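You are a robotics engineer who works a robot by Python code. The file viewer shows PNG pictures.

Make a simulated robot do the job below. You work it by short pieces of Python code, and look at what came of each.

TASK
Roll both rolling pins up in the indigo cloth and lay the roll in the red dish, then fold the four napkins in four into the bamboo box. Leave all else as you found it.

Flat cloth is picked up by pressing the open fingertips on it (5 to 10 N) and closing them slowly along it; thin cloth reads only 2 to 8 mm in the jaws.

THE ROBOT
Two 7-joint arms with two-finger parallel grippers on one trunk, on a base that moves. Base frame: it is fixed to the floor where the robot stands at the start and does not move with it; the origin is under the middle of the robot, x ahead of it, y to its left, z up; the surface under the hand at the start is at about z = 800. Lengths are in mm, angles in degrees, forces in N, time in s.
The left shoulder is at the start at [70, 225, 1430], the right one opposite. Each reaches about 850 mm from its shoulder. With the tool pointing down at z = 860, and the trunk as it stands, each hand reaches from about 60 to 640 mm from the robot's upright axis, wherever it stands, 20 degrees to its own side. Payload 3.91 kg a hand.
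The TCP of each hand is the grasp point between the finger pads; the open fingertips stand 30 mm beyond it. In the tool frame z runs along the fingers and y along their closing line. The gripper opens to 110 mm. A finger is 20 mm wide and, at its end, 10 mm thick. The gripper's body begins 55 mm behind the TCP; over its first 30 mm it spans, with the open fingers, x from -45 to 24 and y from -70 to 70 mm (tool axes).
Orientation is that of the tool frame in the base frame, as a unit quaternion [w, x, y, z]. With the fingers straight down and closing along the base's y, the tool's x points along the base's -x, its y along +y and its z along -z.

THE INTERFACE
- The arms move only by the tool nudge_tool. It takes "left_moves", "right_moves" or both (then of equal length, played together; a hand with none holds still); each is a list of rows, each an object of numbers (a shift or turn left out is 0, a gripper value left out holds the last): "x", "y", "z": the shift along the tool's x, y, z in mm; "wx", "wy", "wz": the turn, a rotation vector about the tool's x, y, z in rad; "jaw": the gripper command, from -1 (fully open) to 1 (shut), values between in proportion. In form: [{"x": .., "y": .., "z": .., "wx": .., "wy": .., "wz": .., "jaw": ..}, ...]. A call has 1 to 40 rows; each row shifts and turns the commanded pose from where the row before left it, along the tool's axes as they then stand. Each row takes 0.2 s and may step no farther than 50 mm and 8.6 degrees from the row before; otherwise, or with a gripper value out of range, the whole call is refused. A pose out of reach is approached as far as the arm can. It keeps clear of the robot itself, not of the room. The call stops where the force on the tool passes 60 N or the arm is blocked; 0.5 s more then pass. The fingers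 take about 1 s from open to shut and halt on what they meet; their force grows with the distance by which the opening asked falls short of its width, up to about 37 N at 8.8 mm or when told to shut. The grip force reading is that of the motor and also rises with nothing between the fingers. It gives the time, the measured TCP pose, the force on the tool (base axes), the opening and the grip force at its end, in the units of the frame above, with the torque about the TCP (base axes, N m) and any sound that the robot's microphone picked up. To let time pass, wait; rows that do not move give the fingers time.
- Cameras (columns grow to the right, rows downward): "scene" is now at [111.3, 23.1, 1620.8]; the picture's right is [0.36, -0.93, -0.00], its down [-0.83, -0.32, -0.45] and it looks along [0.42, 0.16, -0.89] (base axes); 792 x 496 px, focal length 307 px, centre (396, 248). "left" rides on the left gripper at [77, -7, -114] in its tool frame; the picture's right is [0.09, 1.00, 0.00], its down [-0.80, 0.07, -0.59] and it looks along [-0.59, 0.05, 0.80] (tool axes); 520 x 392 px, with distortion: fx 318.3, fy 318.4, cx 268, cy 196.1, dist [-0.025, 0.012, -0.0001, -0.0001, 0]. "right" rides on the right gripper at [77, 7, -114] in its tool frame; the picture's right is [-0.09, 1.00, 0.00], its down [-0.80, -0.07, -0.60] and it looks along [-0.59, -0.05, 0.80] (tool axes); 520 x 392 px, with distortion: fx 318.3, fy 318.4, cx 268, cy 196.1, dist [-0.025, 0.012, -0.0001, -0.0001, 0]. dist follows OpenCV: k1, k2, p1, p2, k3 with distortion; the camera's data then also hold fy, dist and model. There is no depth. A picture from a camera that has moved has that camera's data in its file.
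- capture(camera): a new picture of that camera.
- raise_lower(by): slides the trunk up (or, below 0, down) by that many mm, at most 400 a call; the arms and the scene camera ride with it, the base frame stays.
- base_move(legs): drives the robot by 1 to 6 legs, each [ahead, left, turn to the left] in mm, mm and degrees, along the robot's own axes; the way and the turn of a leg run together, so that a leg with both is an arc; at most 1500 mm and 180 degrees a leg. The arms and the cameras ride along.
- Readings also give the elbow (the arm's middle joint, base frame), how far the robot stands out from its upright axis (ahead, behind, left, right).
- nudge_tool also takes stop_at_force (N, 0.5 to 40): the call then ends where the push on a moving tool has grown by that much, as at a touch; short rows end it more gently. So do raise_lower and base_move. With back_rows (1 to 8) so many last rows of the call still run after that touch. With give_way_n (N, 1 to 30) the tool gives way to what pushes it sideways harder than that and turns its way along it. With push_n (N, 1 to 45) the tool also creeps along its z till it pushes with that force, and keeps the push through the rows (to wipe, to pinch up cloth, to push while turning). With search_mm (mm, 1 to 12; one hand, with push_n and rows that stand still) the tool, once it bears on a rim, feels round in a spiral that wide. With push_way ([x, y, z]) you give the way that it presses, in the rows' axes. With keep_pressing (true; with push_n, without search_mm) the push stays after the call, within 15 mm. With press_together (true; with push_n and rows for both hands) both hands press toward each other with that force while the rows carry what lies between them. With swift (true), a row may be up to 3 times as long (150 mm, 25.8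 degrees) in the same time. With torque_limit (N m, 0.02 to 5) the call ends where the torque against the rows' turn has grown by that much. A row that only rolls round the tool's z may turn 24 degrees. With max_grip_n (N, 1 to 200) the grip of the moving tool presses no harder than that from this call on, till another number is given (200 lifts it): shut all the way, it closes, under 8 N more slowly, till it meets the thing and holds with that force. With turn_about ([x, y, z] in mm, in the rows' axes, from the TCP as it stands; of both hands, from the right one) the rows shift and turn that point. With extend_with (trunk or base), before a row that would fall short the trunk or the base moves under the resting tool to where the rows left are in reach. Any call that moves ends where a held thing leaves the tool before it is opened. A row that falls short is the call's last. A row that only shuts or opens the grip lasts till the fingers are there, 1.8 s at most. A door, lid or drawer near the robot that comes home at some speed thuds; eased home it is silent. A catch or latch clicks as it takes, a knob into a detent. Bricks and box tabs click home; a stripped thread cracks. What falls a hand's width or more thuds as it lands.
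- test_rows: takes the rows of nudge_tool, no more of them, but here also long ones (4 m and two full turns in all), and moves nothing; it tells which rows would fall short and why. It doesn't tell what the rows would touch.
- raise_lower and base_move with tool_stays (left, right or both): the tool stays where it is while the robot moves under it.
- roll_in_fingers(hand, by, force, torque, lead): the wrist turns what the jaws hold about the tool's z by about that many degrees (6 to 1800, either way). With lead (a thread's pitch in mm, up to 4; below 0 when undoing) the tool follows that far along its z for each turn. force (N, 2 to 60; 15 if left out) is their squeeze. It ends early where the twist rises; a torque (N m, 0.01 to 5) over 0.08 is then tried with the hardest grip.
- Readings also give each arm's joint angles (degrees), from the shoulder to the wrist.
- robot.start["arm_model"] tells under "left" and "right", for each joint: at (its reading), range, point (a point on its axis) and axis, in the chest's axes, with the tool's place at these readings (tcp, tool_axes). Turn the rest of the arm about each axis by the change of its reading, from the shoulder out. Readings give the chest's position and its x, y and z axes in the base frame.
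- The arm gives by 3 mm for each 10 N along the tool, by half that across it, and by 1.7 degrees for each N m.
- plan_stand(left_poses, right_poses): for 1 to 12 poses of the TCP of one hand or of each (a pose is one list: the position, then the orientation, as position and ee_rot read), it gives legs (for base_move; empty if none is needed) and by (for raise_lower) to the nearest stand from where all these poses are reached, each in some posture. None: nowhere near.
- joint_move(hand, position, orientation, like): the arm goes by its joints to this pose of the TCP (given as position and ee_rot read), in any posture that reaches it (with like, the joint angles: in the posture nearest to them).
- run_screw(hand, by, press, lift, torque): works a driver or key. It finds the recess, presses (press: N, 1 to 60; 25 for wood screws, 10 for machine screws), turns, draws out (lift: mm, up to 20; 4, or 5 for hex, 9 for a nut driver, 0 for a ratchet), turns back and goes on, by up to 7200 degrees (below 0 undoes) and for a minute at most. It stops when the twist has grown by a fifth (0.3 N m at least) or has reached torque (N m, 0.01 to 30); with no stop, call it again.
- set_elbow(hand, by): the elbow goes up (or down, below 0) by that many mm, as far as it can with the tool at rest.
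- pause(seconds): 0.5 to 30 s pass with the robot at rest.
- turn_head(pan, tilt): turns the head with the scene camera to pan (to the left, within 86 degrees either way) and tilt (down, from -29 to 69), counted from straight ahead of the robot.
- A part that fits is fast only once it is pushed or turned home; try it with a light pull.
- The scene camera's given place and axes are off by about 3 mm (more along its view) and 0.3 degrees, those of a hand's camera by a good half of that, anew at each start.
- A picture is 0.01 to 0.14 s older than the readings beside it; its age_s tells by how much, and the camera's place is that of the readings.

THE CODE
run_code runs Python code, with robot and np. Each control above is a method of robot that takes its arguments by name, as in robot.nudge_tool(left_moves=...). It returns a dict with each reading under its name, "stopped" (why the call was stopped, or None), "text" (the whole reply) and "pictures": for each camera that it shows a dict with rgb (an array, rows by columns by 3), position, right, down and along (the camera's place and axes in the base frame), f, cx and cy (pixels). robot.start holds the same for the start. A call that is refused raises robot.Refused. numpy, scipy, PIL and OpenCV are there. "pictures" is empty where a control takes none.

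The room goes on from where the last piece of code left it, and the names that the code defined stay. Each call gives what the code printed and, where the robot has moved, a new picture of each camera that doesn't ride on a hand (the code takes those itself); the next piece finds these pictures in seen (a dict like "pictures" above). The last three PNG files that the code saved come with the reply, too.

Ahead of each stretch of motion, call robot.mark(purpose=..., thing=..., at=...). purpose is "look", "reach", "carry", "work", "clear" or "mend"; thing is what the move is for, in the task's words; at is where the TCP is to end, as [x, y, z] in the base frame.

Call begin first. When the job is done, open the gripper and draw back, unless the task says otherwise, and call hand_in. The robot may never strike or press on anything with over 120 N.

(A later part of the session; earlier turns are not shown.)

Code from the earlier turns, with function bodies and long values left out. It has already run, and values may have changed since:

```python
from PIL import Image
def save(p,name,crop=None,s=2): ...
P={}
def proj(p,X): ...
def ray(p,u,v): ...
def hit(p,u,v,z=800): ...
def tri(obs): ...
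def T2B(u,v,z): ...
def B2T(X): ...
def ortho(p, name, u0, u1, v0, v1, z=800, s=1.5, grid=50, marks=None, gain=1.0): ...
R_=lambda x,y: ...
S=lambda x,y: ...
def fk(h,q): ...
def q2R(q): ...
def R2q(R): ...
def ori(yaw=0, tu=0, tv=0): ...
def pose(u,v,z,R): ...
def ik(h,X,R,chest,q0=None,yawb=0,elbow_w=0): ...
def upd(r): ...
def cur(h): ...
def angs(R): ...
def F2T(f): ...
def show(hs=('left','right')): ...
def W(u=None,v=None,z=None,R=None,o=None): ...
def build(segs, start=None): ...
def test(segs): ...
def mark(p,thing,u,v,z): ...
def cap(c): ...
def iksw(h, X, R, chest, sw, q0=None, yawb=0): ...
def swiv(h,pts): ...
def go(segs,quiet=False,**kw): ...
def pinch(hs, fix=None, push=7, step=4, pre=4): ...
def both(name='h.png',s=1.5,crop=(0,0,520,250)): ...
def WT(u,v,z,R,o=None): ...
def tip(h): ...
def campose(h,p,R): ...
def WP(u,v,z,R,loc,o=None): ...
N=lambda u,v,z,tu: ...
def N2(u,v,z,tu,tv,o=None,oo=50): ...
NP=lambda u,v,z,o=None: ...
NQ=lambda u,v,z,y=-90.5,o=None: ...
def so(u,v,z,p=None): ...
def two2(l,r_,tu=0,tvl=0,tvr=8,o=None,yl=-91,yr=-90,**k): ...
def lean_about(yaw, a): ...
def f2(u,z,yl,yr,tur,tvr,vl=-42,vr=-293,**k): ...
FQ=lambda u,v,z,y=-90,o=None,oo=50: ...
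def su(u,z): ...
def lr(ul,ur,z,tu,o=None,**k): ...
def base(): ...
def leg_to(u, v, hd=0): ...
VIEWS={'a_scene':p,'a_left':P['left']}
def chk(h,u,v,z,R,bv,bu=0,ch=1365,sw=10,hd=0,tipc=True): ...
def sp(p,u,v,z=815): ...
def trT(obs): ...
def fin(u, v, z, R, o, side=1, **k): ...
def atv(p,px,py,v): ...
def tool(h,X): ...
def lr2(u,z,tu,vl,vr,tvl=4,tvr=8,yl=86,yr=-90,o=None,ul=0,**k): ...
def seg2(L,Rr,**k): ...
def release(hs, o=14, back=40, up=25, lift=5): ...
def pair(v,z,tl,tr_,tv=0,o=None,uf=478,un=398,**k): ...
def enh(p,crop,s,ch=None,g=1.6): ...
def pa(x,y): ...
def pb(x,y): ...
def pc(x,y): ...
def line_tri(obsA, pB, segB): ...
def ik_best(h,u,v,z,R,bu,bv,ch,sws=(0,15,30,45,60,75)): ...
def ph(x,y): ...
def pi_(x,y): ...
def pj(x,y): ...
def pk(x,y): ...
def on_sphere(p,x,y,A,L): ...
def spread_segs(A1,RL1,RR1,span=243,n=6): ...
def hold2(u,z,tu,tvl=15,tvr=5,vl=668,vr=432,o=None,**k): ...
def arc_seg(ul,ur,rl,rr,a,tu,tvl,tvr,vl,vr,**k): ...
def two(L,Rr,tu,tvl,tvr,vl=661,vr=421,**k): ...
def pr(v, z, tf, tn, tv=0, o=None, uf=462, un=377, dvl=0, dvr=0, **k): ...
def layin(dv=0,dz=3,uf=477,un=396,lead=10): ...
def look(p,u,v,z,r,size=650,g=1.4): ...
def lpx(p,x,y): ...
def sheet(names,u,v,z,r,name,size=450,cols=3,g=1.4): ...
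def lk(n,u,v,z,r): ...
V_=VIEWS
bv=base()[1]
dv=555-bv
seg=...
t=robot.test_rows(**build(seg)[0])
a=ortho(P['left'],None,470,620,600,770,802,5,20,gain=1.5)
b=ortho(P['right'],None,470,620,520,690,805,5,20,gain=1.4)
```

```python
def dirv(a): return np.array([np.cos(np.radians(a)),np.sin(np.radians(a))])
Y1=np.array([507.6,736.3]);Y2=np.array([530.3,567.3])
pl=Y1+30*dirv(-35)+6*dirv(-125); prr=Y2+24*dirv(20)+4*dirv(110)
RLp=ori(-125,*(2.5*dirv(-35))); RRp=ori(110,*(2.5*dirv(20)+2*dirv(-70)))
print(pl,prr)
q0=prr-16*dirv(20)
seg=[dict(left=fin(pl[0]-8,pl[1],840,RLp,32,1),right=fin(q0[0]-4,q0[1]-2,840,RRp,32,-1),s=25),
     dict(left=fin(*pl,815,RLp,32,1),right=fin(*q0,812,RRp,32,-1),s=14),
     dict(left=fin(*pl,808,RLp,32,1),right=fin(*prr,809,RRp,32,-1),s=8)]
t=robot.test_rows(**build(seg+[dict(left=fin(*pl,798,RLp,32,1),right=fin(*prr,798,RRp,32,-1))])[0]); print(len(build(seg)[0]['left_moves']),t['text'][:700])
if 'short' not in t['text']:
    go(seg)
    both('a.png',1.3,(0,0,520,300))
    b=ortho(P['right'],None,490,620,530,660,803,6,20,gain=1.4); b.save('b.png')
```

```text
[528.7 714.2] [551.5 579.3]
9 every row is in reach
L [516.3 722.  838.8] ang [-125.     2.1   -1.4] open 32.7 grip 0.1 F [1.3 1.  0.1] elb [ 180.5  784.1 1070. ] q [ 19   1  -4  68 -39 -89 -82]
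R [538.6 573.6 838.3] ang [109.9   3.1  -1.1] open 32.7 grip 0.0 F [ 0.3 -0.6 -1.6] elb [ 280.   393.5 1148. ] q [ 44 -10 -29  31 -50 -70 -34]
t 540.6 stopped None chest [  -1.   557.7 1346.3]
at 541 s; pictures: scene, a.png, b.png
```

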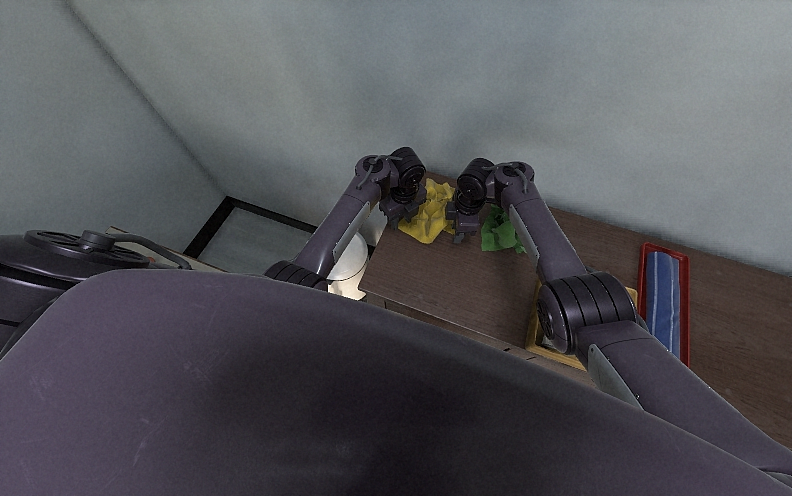

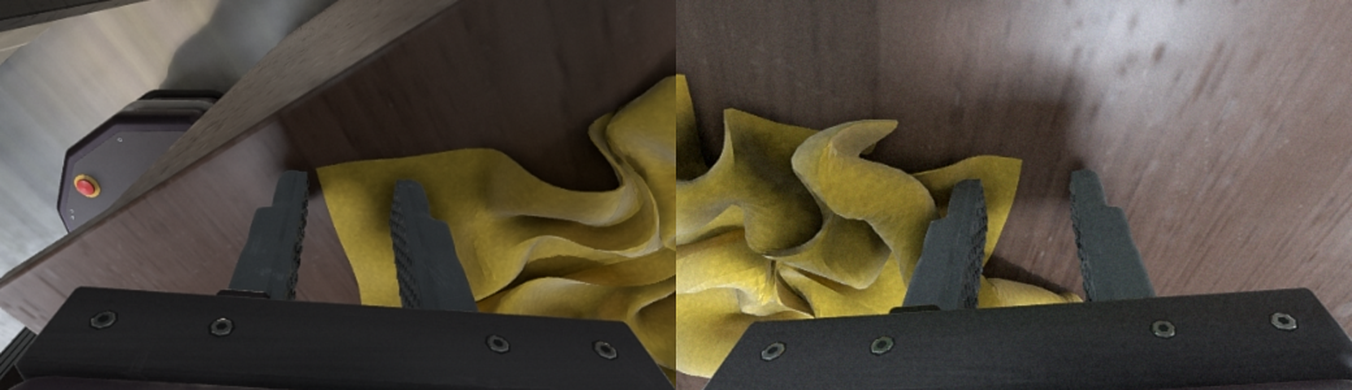

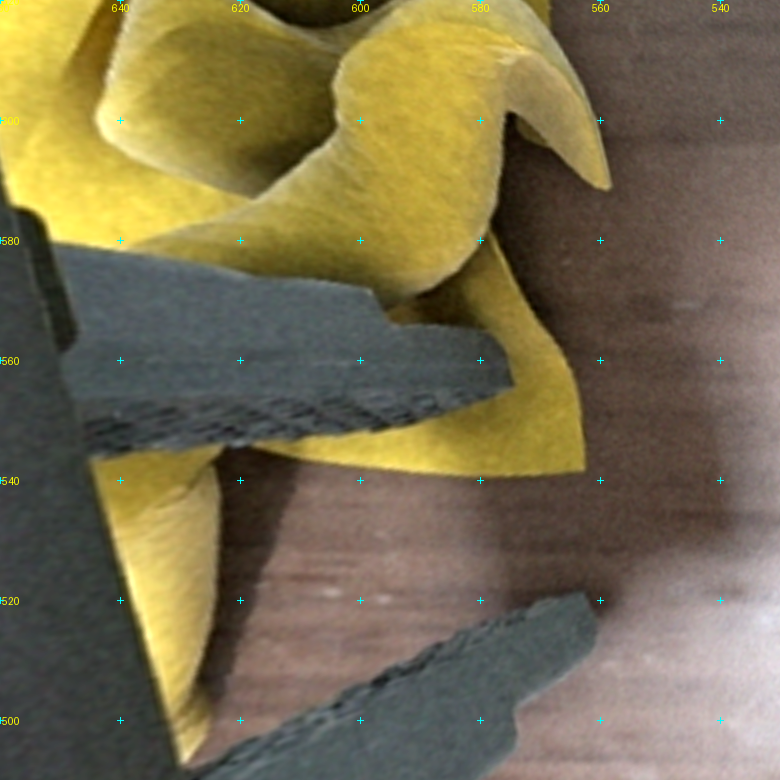

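```python
mark('work','yellow napkin, near corners',300,612,832)
go([dict(left=fin(*pl,803,RLp,32,1),right=fin(prr[0]+1.5,prr[1],803,RRp,32,-1),n=1)],quiet=True)
RL2=ori(-105,*(2.5*dirv(-15))); RR2=ori(95,*(2.5*dirv(5)))
def padpos(h,side,o=32): 
    p,R=cur(h); return p+B2T(R.apply([0,side*o/2,30.]))
zl,zr=padpos('left',1)[2],padpos('right',-1)[2]
seg=[dict(left=W(),right=W(),n=2),dict(left=fin(430,710,zl,RL2,32,1),right=fin(440,545,zr,RR2,32,-1),s=12)]
t=robot.test_rows(**build(seg)[0]); print(t['text'][:300])
if 'short' not in t['text']:
    go(seg,push_n=6); print(padpos('left',1),padpos('right',-1))
    both('a.png',1.3,(0,0,520,300))
    ortho(cap('scene'),'b.png',300,700,450,770,808,3,50,gain=1.5)
```

```text
every row is in reach
L [416.3 713.7 832.1] ang [-105.     1.8   -0.6] open 32.7 grip 0.1 F [2.3 0.7 5.9] elb [  77.2  778.8 1046. ] q [ -1   0  -4  90 -34 -92 -67]
R [424.8 543.9 831.8] ang [95.2  1.5  0. ] open 32.7 grip 0.1 F [0.6 0.5 7.3] elb [ 163.5  357.1 1064. ] q [ 16  -3 -24  71 -64 -86  -8]
t 544.1 stopped None chest [  -4.3  557.3 1346.4]
[430.8 709.9 801.6] [440.  545.4 801.4]
at 544 s; pictures: scene, a.png, b.png
```

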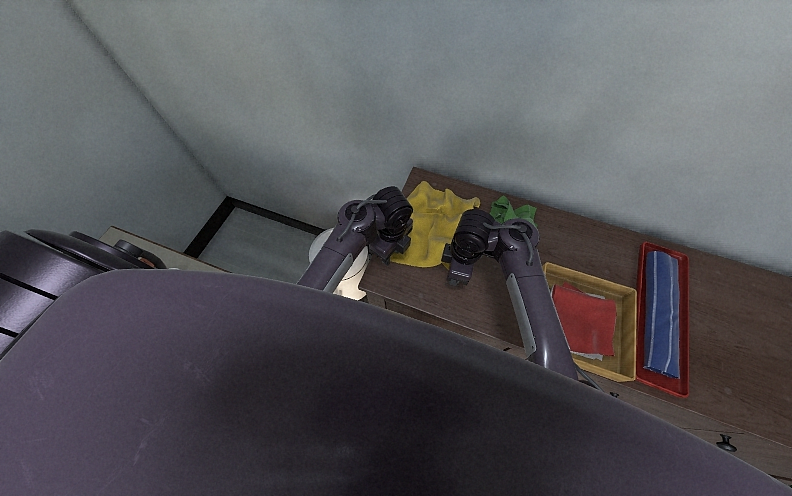

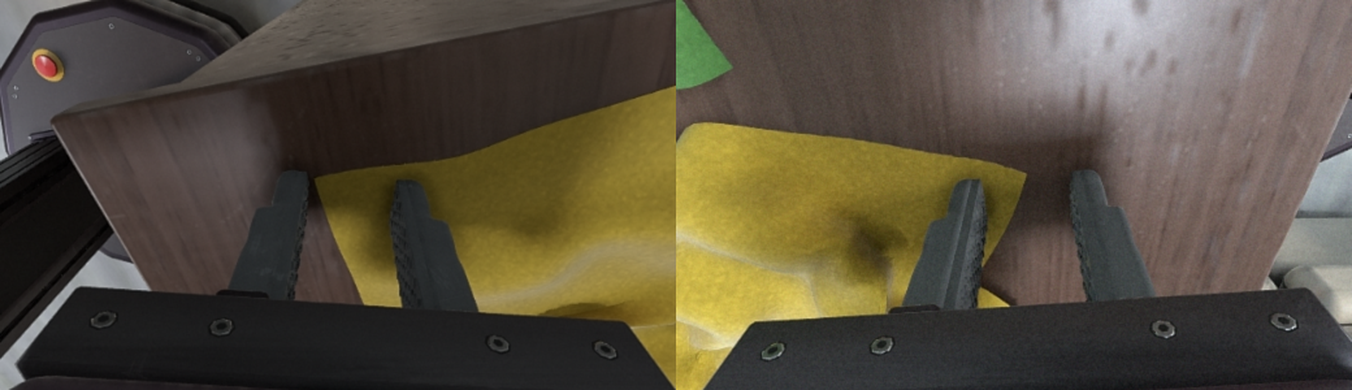

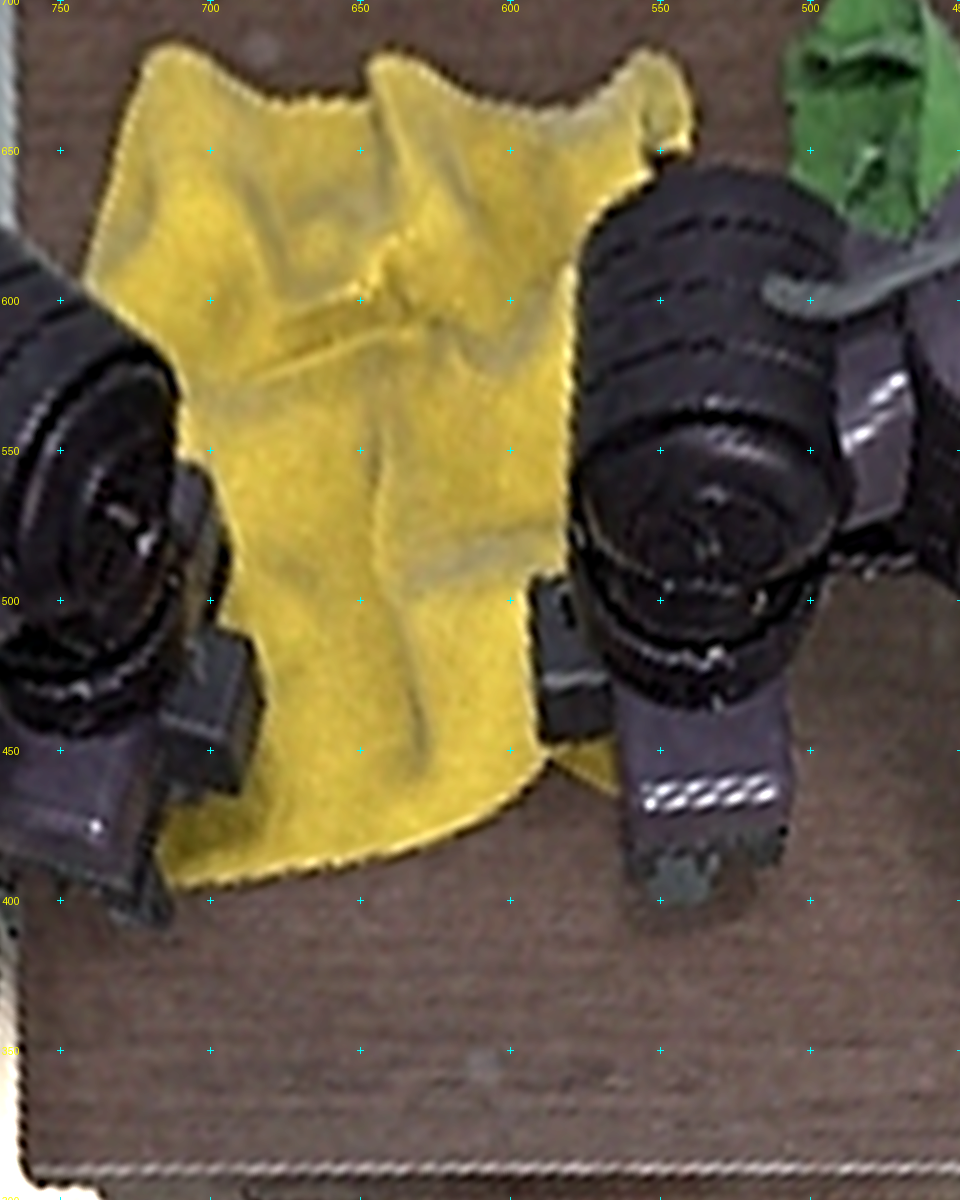

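```python
tl=B2T(hit(P['left'],315/1.3,178/1.3,801.5)); tr_=B2T(hit(P['right'],(1026-676)/1.3,174/1.3,801.5))
print(tl,tl-padpos('left',1),tr_,tr_-padpos('right',-1))
a=ortho(P['left'],None,380,500,640,770,801.5,5,20,gain=1.5); b=ortho(P['right'],None,380,500,500,630,801.5,5,20,gain=1.5)
im=Image.new('RGB',(a.width*2,a.height));im.paste(a,(0,0));im.paste(b,(a.width,0));im.save('a.png')
```

```text
[404.6 722.6 801.5] [-26.2  12.7  -0.1] [424.  535.4 801.5] [-15.9 -10.    0.1]
at 544 s; pictures: a.png
```

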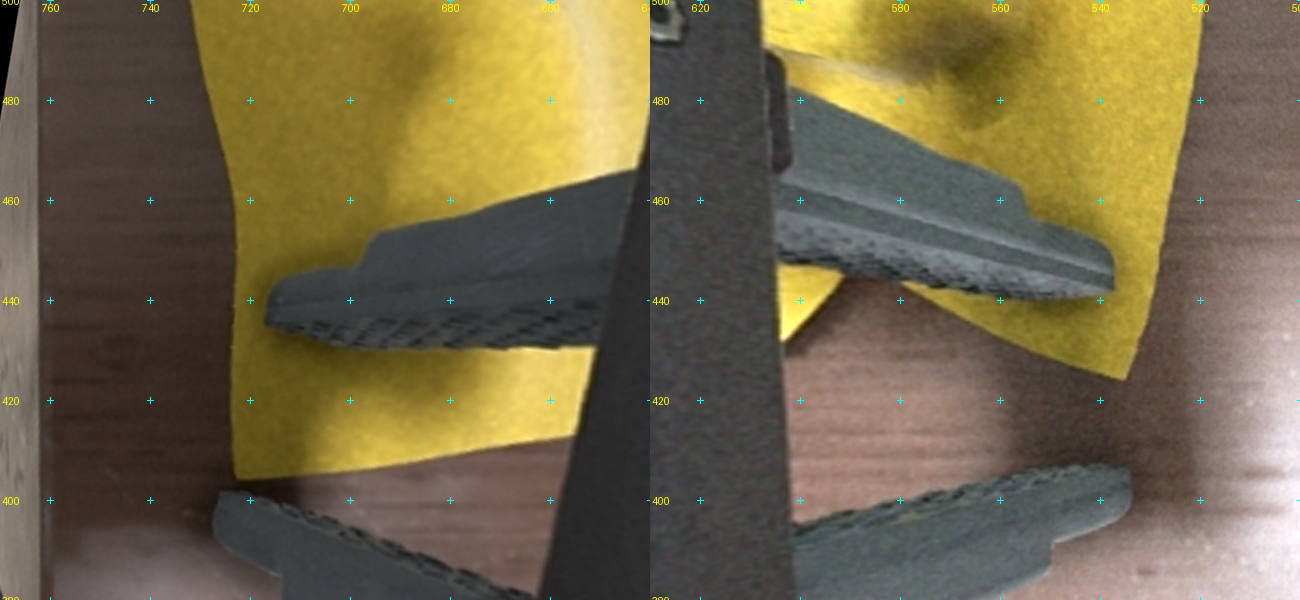

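```python
RR2=ori(95,*(2.5*dirv(5)))
go([dict(right=fin(442,545,809,RR2,32,-1),n=1),dict(right=fin(452,543.5,807,RR2,32,-1),n=1),dict(right=fin(452,543.5,803,RR2,32,-1),n=1)],quiet=True)
RL3=ori(-90,2.5,0);RR3=ori(90,2.5,0)
zl,zr=padpos('left',1)[2],padpos('right',-1)[2]
seg=[dict(left=W(),right=W(),n=2),dict(left=fin(330,706,zl,RL3,32,1),right=fin(332,500,zr,RR3,32,-1),s=13),dict(left=fin(314,705,zl,RL3,32,1),right=fin(314,496,zr,RR3,32,-1),s=8)]
t=robot.test_rows(**build(seg)[0]); print(t['text'][:300])
if 'short' not in t['text']:
    go(seg,push_n=5); print(padpos('left',1),padpos('right',-1))
    both('a.png',1.5,(60,40,480,240))
    ortho(cap('scene'),'b.png',260,660,430,770,808,3,50,gain=1.5)
```

```text
every row is in reach
L [299.5 705.  832.2] ang [-89.9   2.   -0.1] open 33.0 grip 0.1 F [3.6 0.6 5.8] elb [ -32.8  800.1 1062. ] q [-22   4  -9 110 -28 -89 -52]
R [300.  496.1 832.3] ang [89.9  2.3 -0.1] open 33.0 grip 0.7 F [ 3.2 -0.4  5.9] elb [  32.7  338.2 1047. ] q [ -9   0 -17  98 -72 -92  -1]
t 548.4 stopped None chest [  -5.5  557.1 1346.4]
[314.4 705.  801.7] [314.8 496.1 801.7]
at 548 s; pictures: scene, a.png, b.png
```

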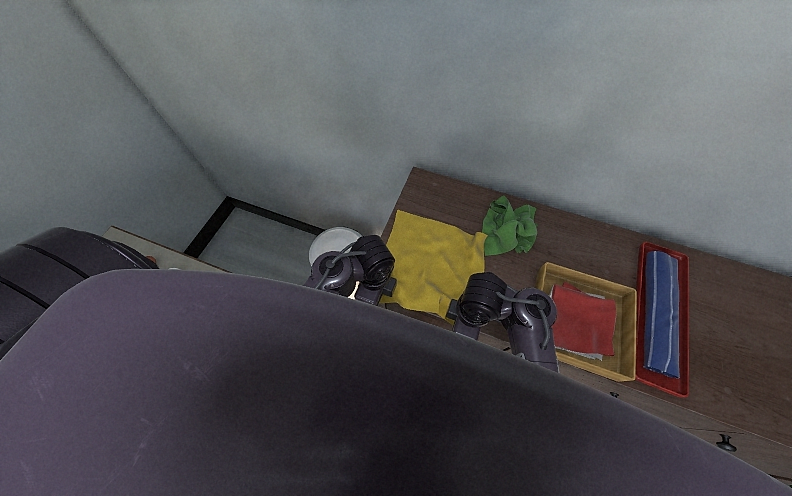

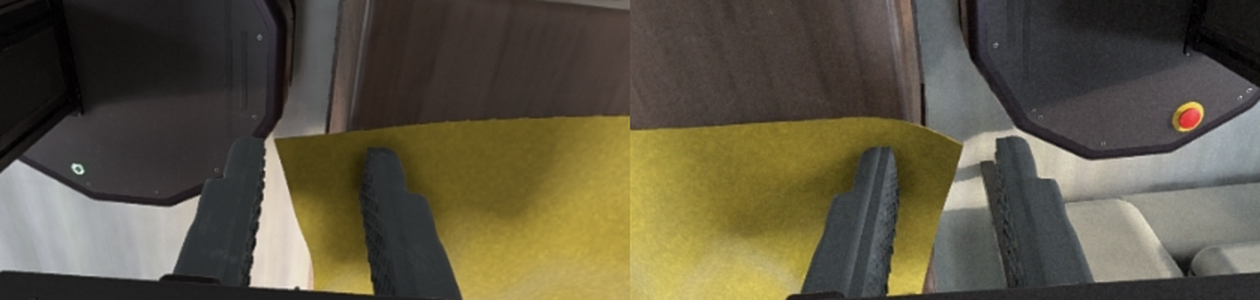

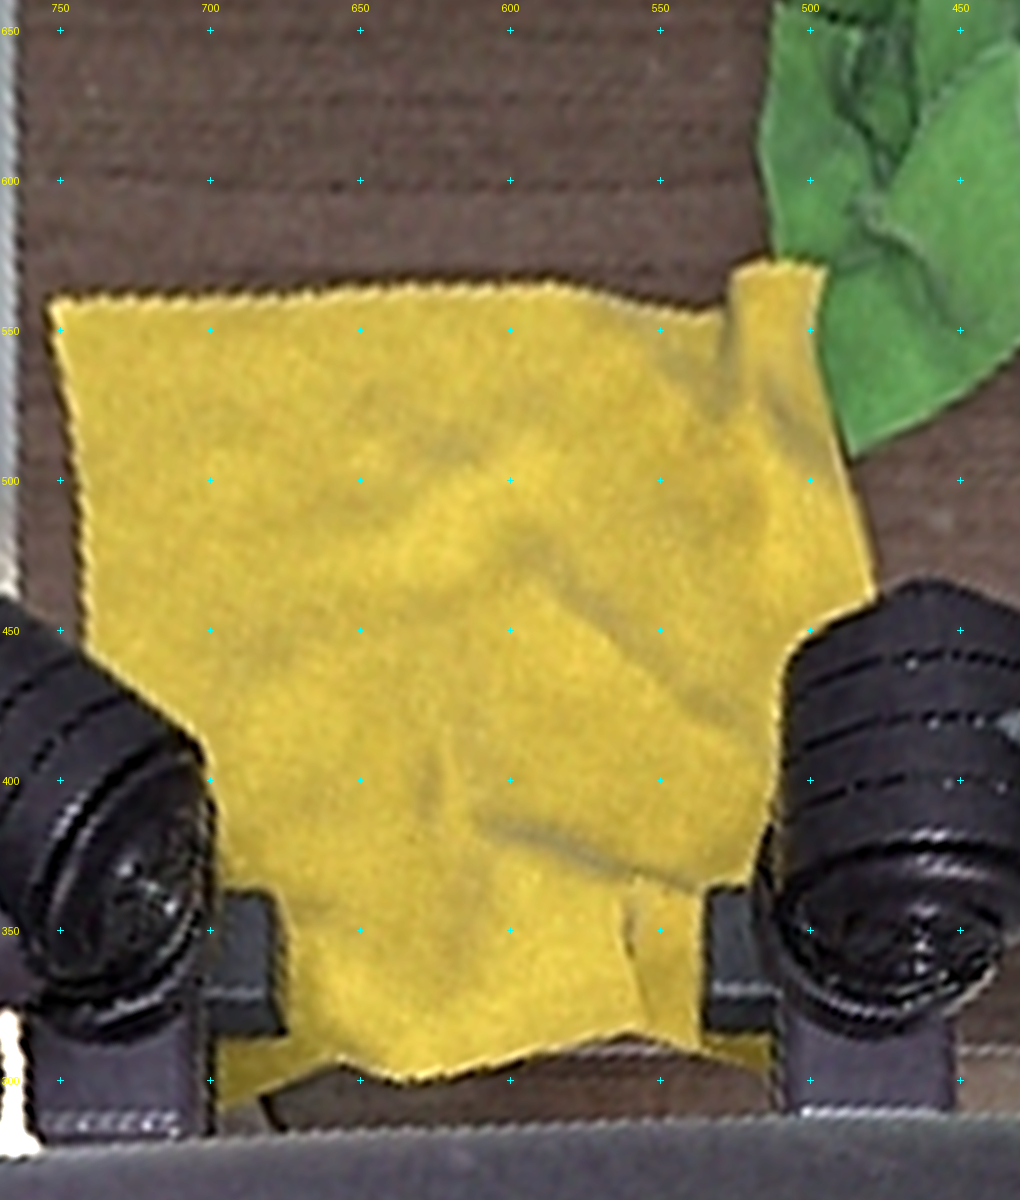

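```python
enh(P['left'],(190,40,380,235),6,g=2.0).save('a.png'); enh(P['right'],(160,40,350,235),6,g=2.0).save('b.png')
for c in ('left','right'):
    p=P[c]; vv=725 if c=='left' else 470
    print(c,[np.round((proj(p,T2B(u,vv+(15 if c=='left' else -15),800))-([190,40] if c=='left' else [160,40]))*6) for u in (300,305,310,315)])
```

```text
left [array([524., 227.]), array([590., 234.]), array([657., 241.]), array([723., 248.])]
right [array([587., 148.]), array([519., 155.]), array([451., 162.]), array([384., 170.])]
at 548 s; pictures: a.png, b.png
```

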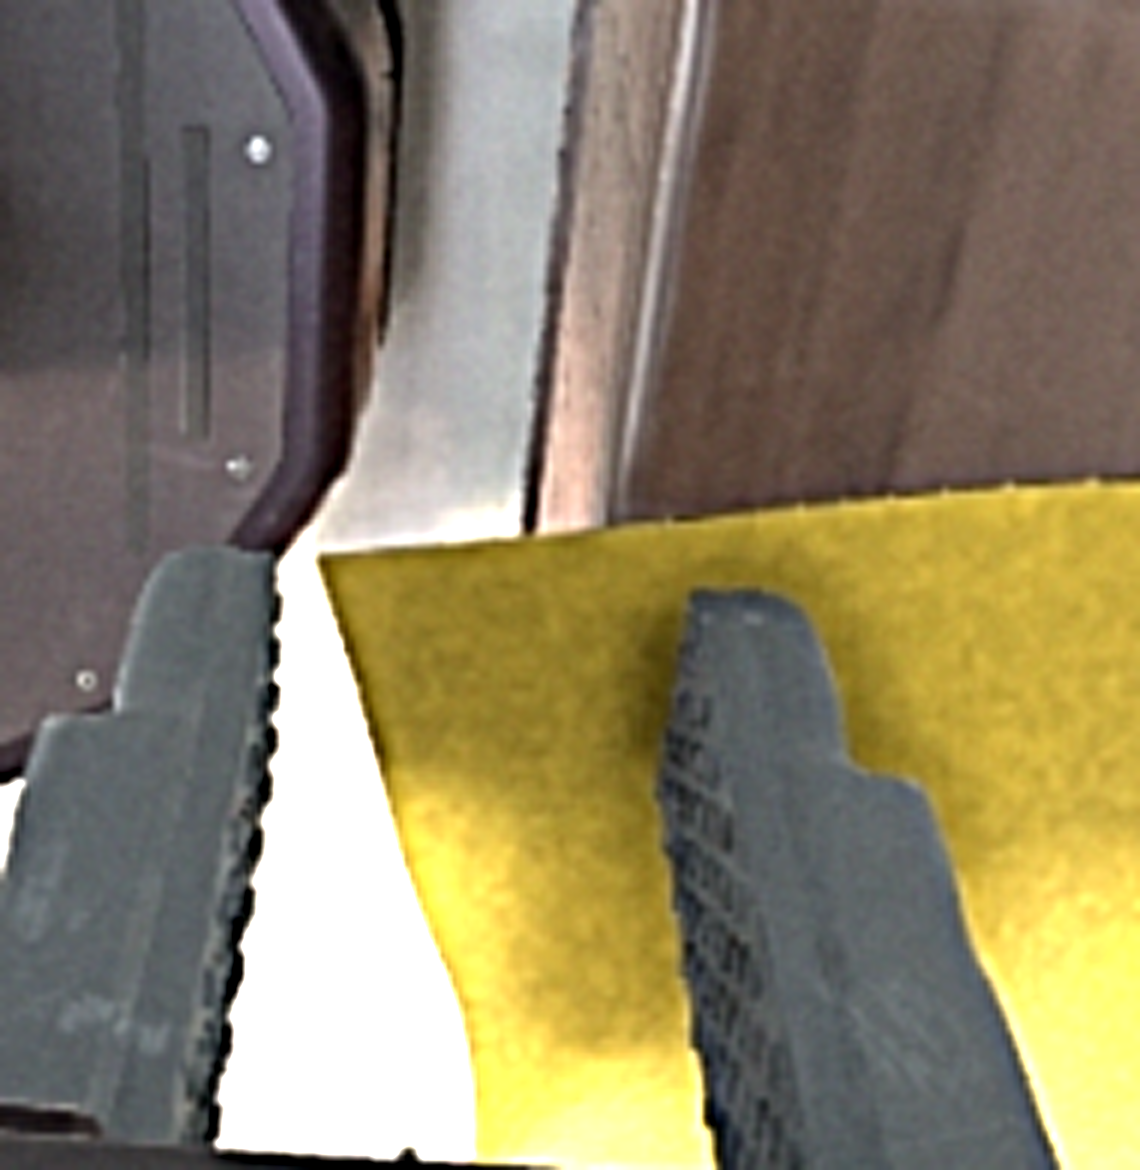

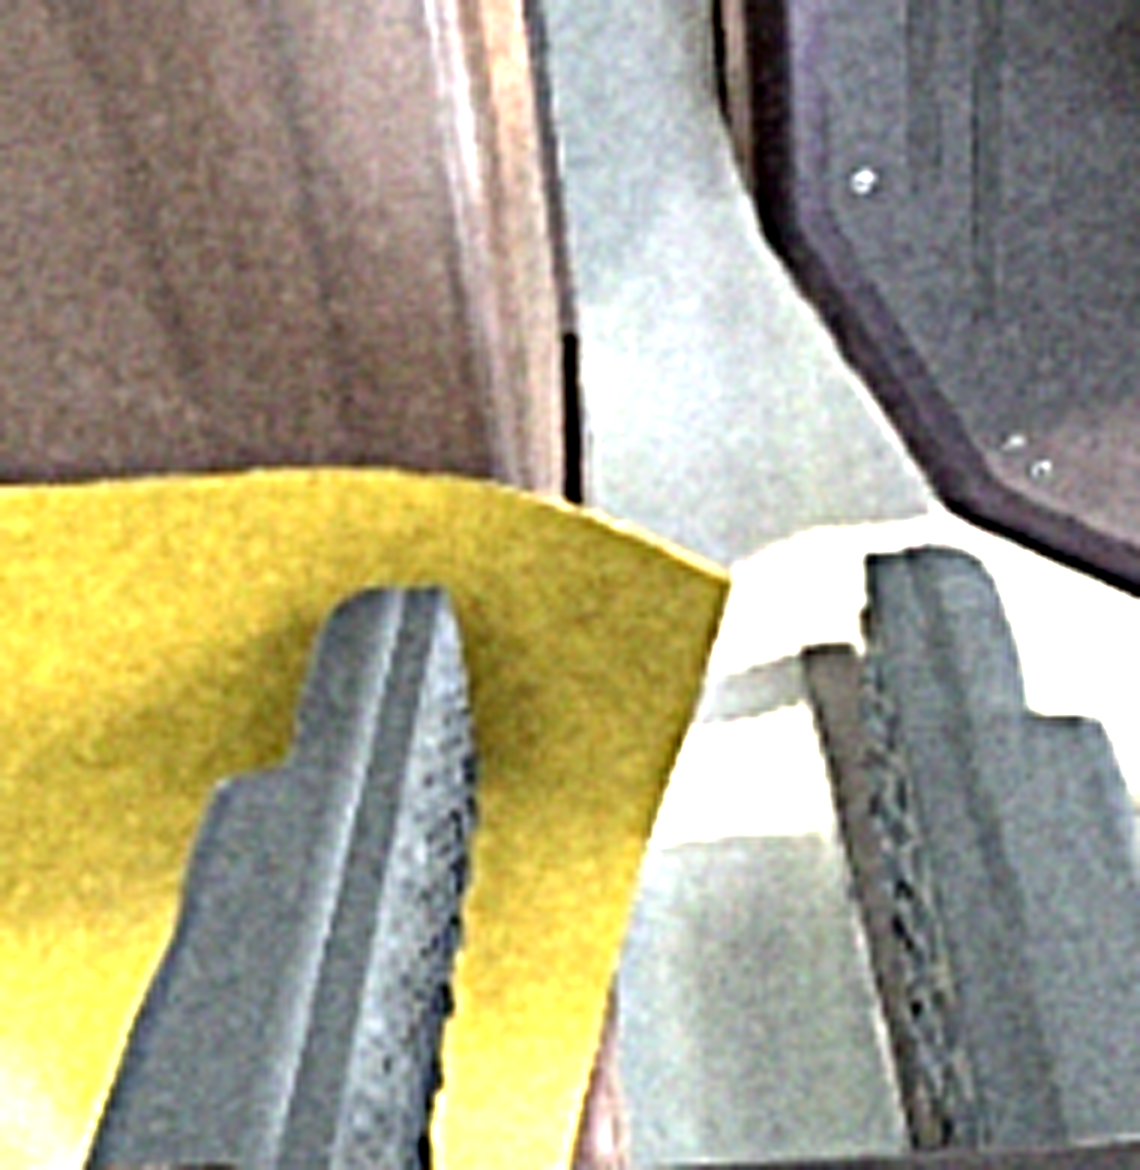

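```python
RLs=ori(-90,-45,0);RRs=ori(90,-45,0)
zl,zr=padpos('left',1)[2]-1.3,padpos('right',-1)[2]-1.3
seg=[dict(left=fin(312.5,705,zl,RL3,32,1),right=fin(309.5,496,zr,RR3,32,-1),n=1),
     dict(left=fin(311,705,805,ori(-90,-5,0),32,1),right=fin(309.5,496,805,ori(90,-5,0),32,-1),n=1)]
for a in (-13,-21,-29,-37,-45): seg.append(dict(left=fin(309.5,705,805,ori(-90,a,0),32,1),right=fin(309.5,495,805,ori(90,a,0),32,-1),n=1,r=8.3))
cl=[dict(left=fin(309.5,705,z,RLs,o,1),right=fin(309.5,495,z,RRs,o,-1),n=1) for o,z in((24,804.5),(16,804.5),(8,804.5),(0,805))]+[dict(left=W(o=0),right=W(o=0),n=2)]
t=robot.test_rows(**build(seg+cl)[0]); print(t['text'][:700])
if 'short' not in t['text']:
    mark('reach','yellow napkin, near corners',288,600,826)
    go(seg); print(padpos('left',1),padpos('right',-1))
    both('a.png',2,(110,40,430,240))
```

```text
every row is in reach
L [276.6 705.5 812.8] ang [-89.9 -44.   -0.2] open 32.7 grip 0.0 F [ 3.  -1.3  1.3] elb [  23.4  968.2 1114. ] q [-11  42 -74 107  57 -35 -58]
R [276.7 496.2 813. ] ang [ 89.8 -44.6   0.2] open 32.7 grip 0.0 F [-1.1  0.1 -0.2] elb [ 312.7  284.8 1185. ] q [  60   11 -145  105   -1  -86   55]
t 551.4 stopped None chest [  -4.4  557.7 1346.4]
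[309.  705.6 802.3] [309.1 496.1 802.9]
at 551 s; pictures: scene, a.png
```

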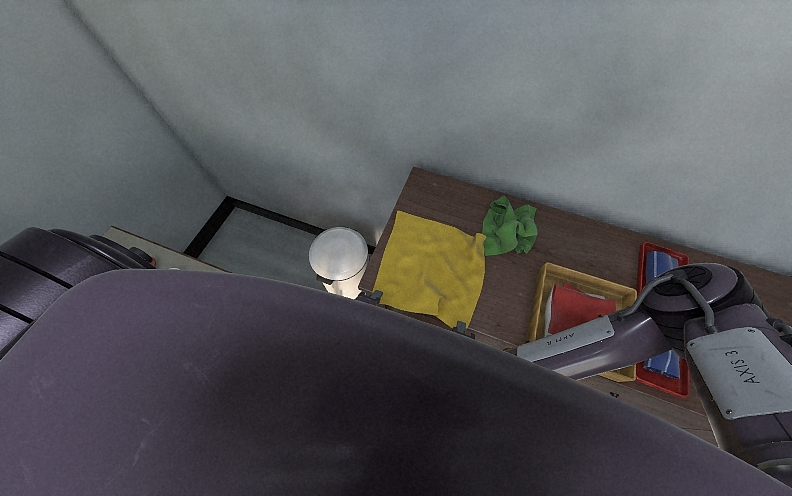

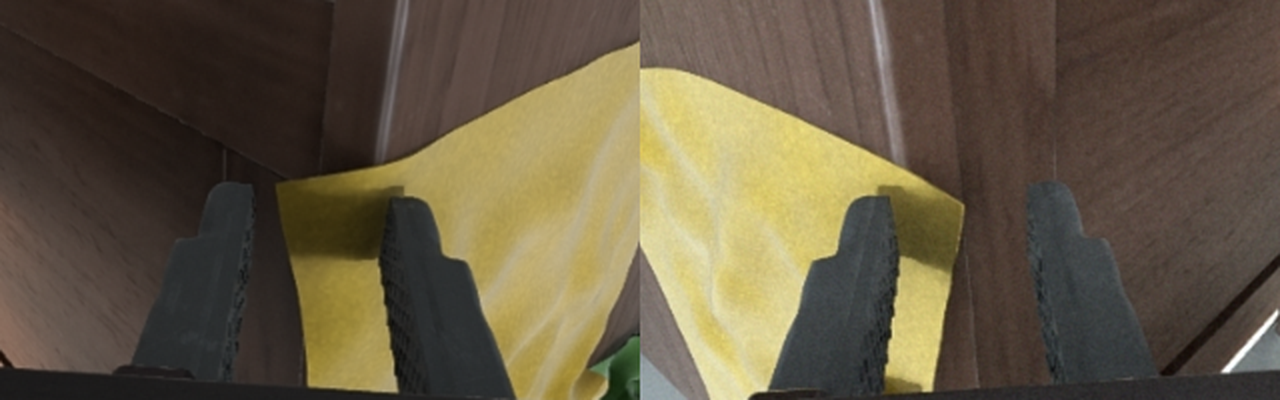

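```python
for c,(x,y),vs in (('left',(277/2+110,183/2+40),(711,713,715)),('right',((964-640)/2+110,205/2+40),(491,489,487))):
    for v in vs:
        X=atv(P[c],x,y,v); print(c,X,tool(c,X))
enh(P['left'],(200,70,360,235),7,g=1.5).save('a.png'); enh(P['right'],(180,70,340,235),7,g=1.5).save('b.png')
```

```text
left [294.9 711.  778.6] [  5.4 -10.6  37.3]
left [292.  713.  781.7] [  7.4 -10.5  33.1]
left [289.1 715.  784.8] [  9.4 -10.5  28.8]
right [294.6 491.  791.4] [ 5.1  2.4 28. ]
right [291.7 489.  794.2] [ 7.1  2.5 24. ]
right [288.8 487.  796.9] [ 9.1  2.6 20. ]
at 551 s; pictures: a.png, b.png
```

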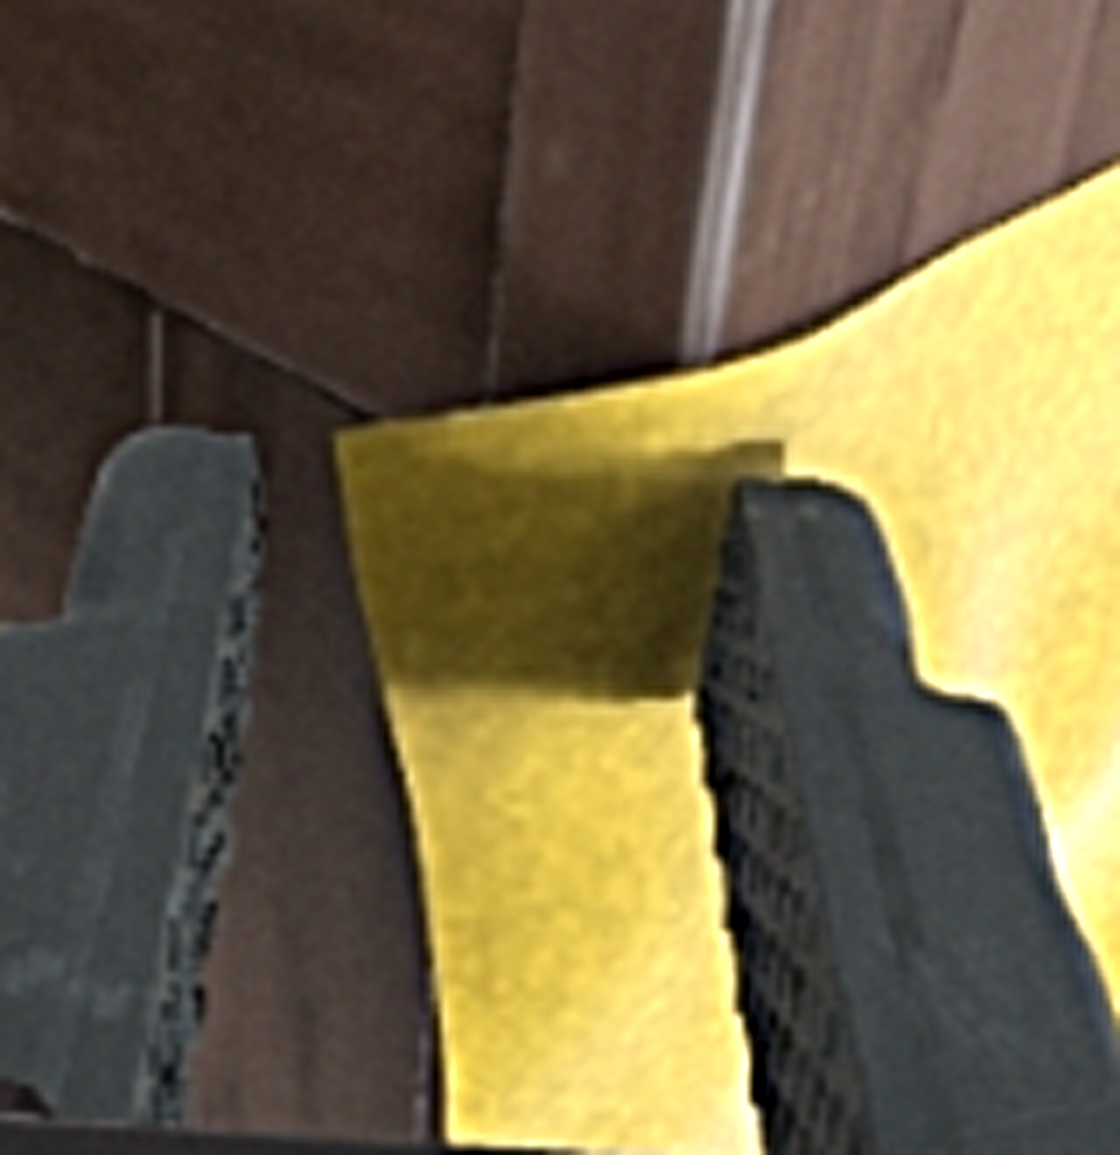

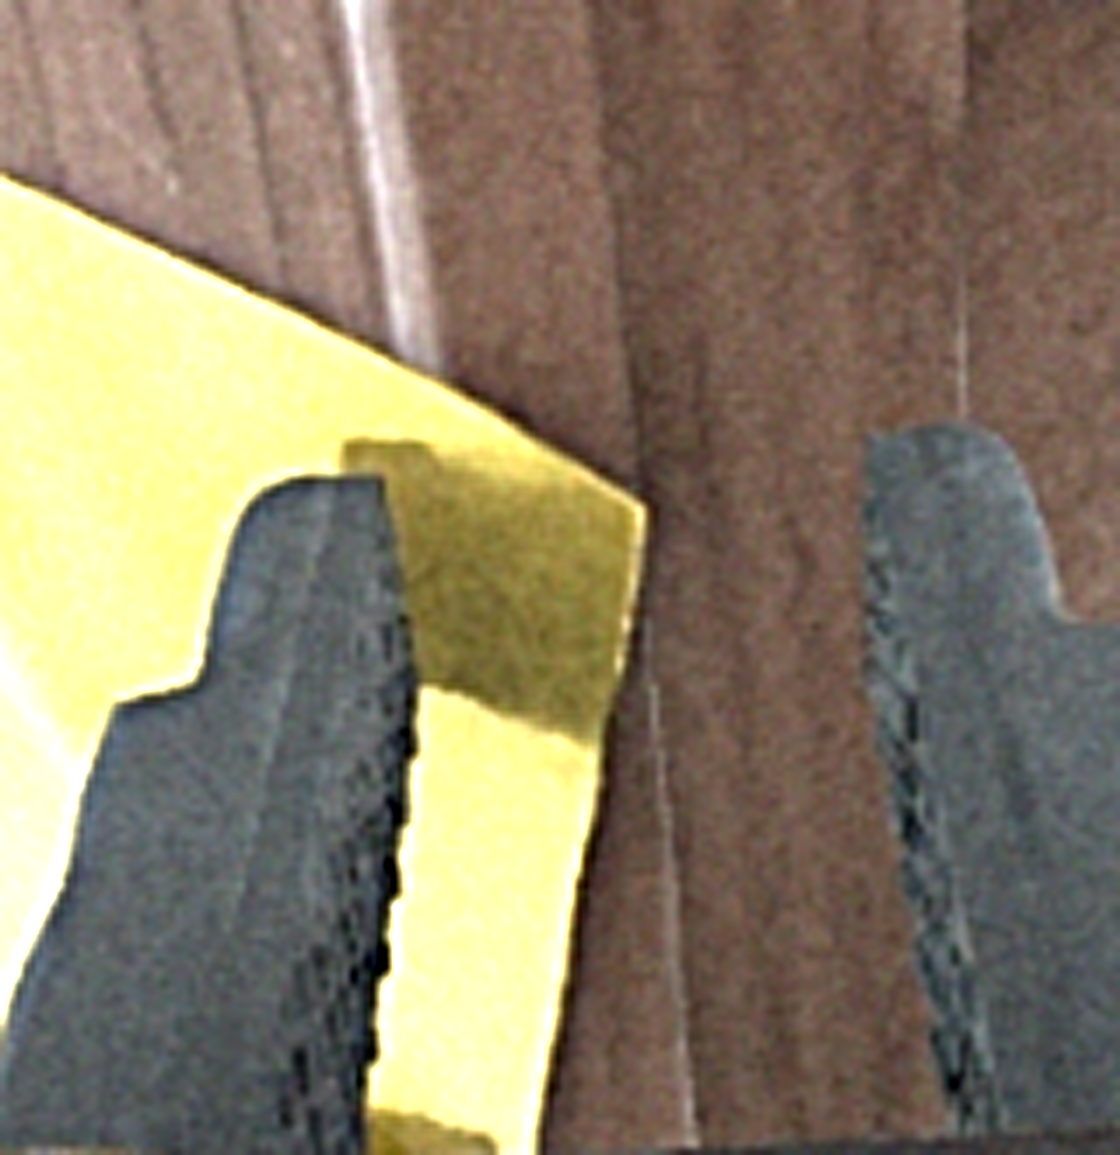

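```python
RLs=ori(-90,-56,0);RRs=ori(90,-48,0)
seg=[dict(left=fin(312,706,805.5,RLs,33,1),right=fin(310.5,495,805,RRs,33,-1),n=2)]
cl=[dict(left=fin(u,706,z,RLs,o,1),right=fin(310,495,z,RRs,o,-1),n=1) for o,u,z in((24,313,805.5),(16,312,805),(8,310.5,805),(0,309.5,805.5))]+[dict(left=W(o=0),right=W(o=0),n=2)]
t=robot.test_rows(**build(seg+cl)[0]); print(t['text'][:700])
if 'short' not in t['text']:
    go(seg); print(padpos('left',1),padpos('right',-1))
    both('a.png',2,(110,40,430,240))
    enh(P['left'],(200,70,360,235),7,g=1.5).save('b.png')
```

```text
every row is in reach
L [277.9 705.7 808.5] ang [-89.9 -56.3   0.2] open 32.7 grip 0.1 F [ 0.4 -1.1  1.5] elb [  15.2  949.3 1101. ] q [-12  38 -76  97  65 -20 -58]
R [276.6 494.9 811.5] ang [ 90.3 -48.1  -0. ] open 32.7 grip 0.0 F [-2.   0.1 -1. ] elb [ 314.7  302.7 1184. ] q [  60    8 -148  103   -3  -89   60]
t 552.2 stopped None chest [  -4.4  557.8 1346.3]
[311.7 705.7 805.2] [309.6 494.9 803.3]
at 552 s; pictures: scene, a.png, b.png
```

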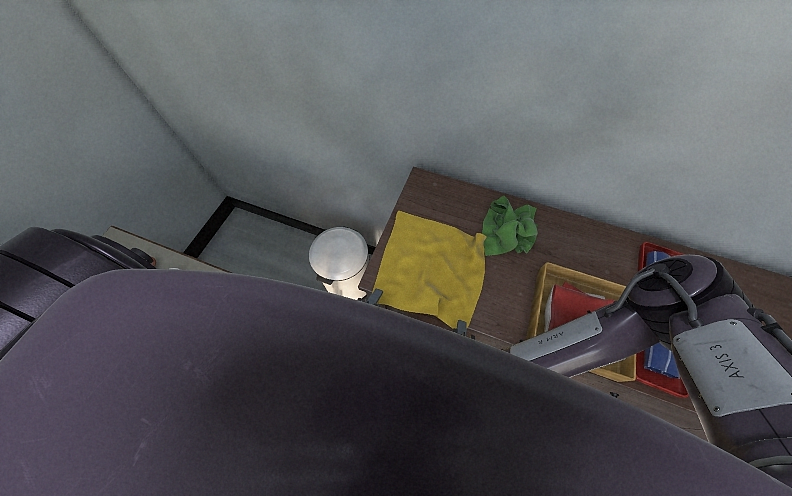

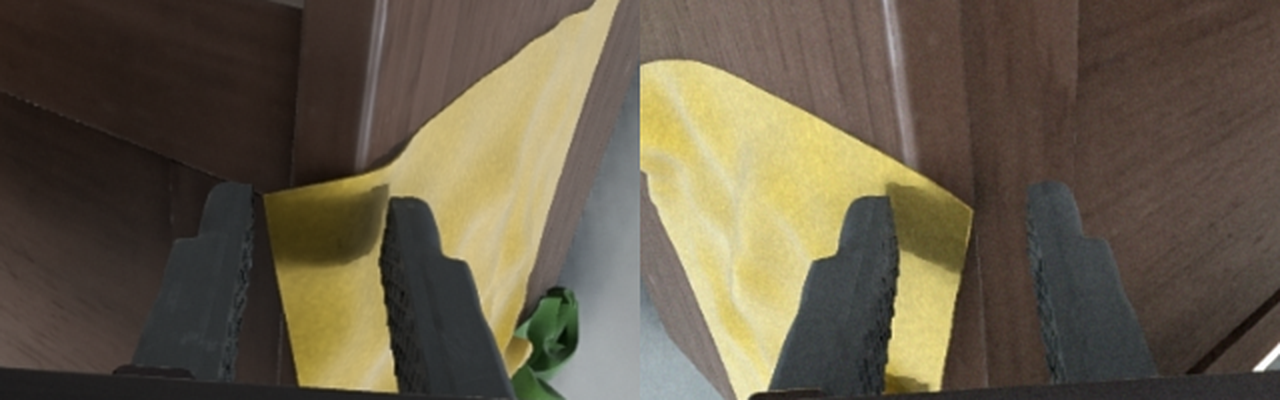

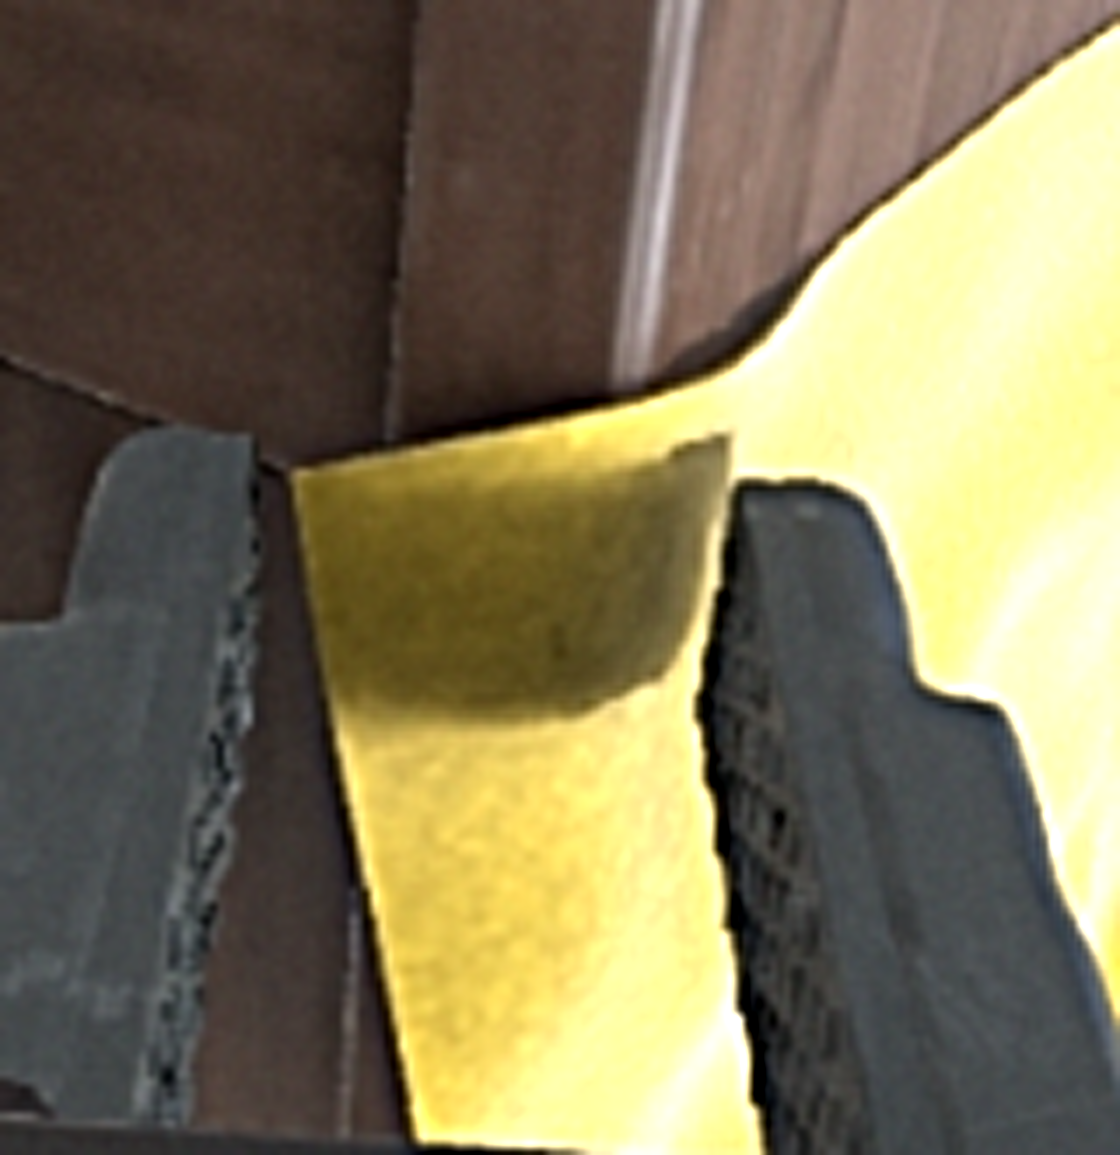

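```python
cl=[dict(left=fin(ul,706,z,RLs,o,1),right=fin(ur,495,z,RRs,o,-1),n=n) for o,ul,ur,z,n in((27,309,309,805.5,1),(20,303.5,306,806,2),(13,302,305,806.5,2),(6,306,308,806.5,2),(0,309,310,806,1))]+[dict(left=W(o=0),right=W(o=0),n=2)]
go(cl); print(tip('left'),tip('right'))
both('a.png',2,(110,40,430,240))
a=enh(P['left'],(220,100,320,235),6,g=1.5);b=enh(P['right'],(220,100,320,235),6,g=1.5)
im=Image.new('RGB',(a.width*2,a.height));im.paste(a,(0,0));im.paste(b,(a.width,0));im.save('b.png')
```

```text
L [284.4 706.4 822.5] ang [-90.  -55.7   0. ] open 12.5 grip 32.0 F [ 1.8 -0.5  0.1] elb [  16.4  956.2 1106. ] q [-12  39 -76 101  65 -22 -59]
R [288.5 494.7 826.5] ang [ 89.7 -47.6   0.1] open 1.7 grip 36.8 F [-1.1 -1.4 -0.1] elb [ 319.6  289.7 1195. ] q [  63   10 -146  106   -4  -88   59]
t 554.7 stopped None chest [  -4.4  557.5 1346.4]
[309.2 706.4 805.6] [310.6 494.7 806.3]
at 555 s; pictures: scene, a.png, b.png
```

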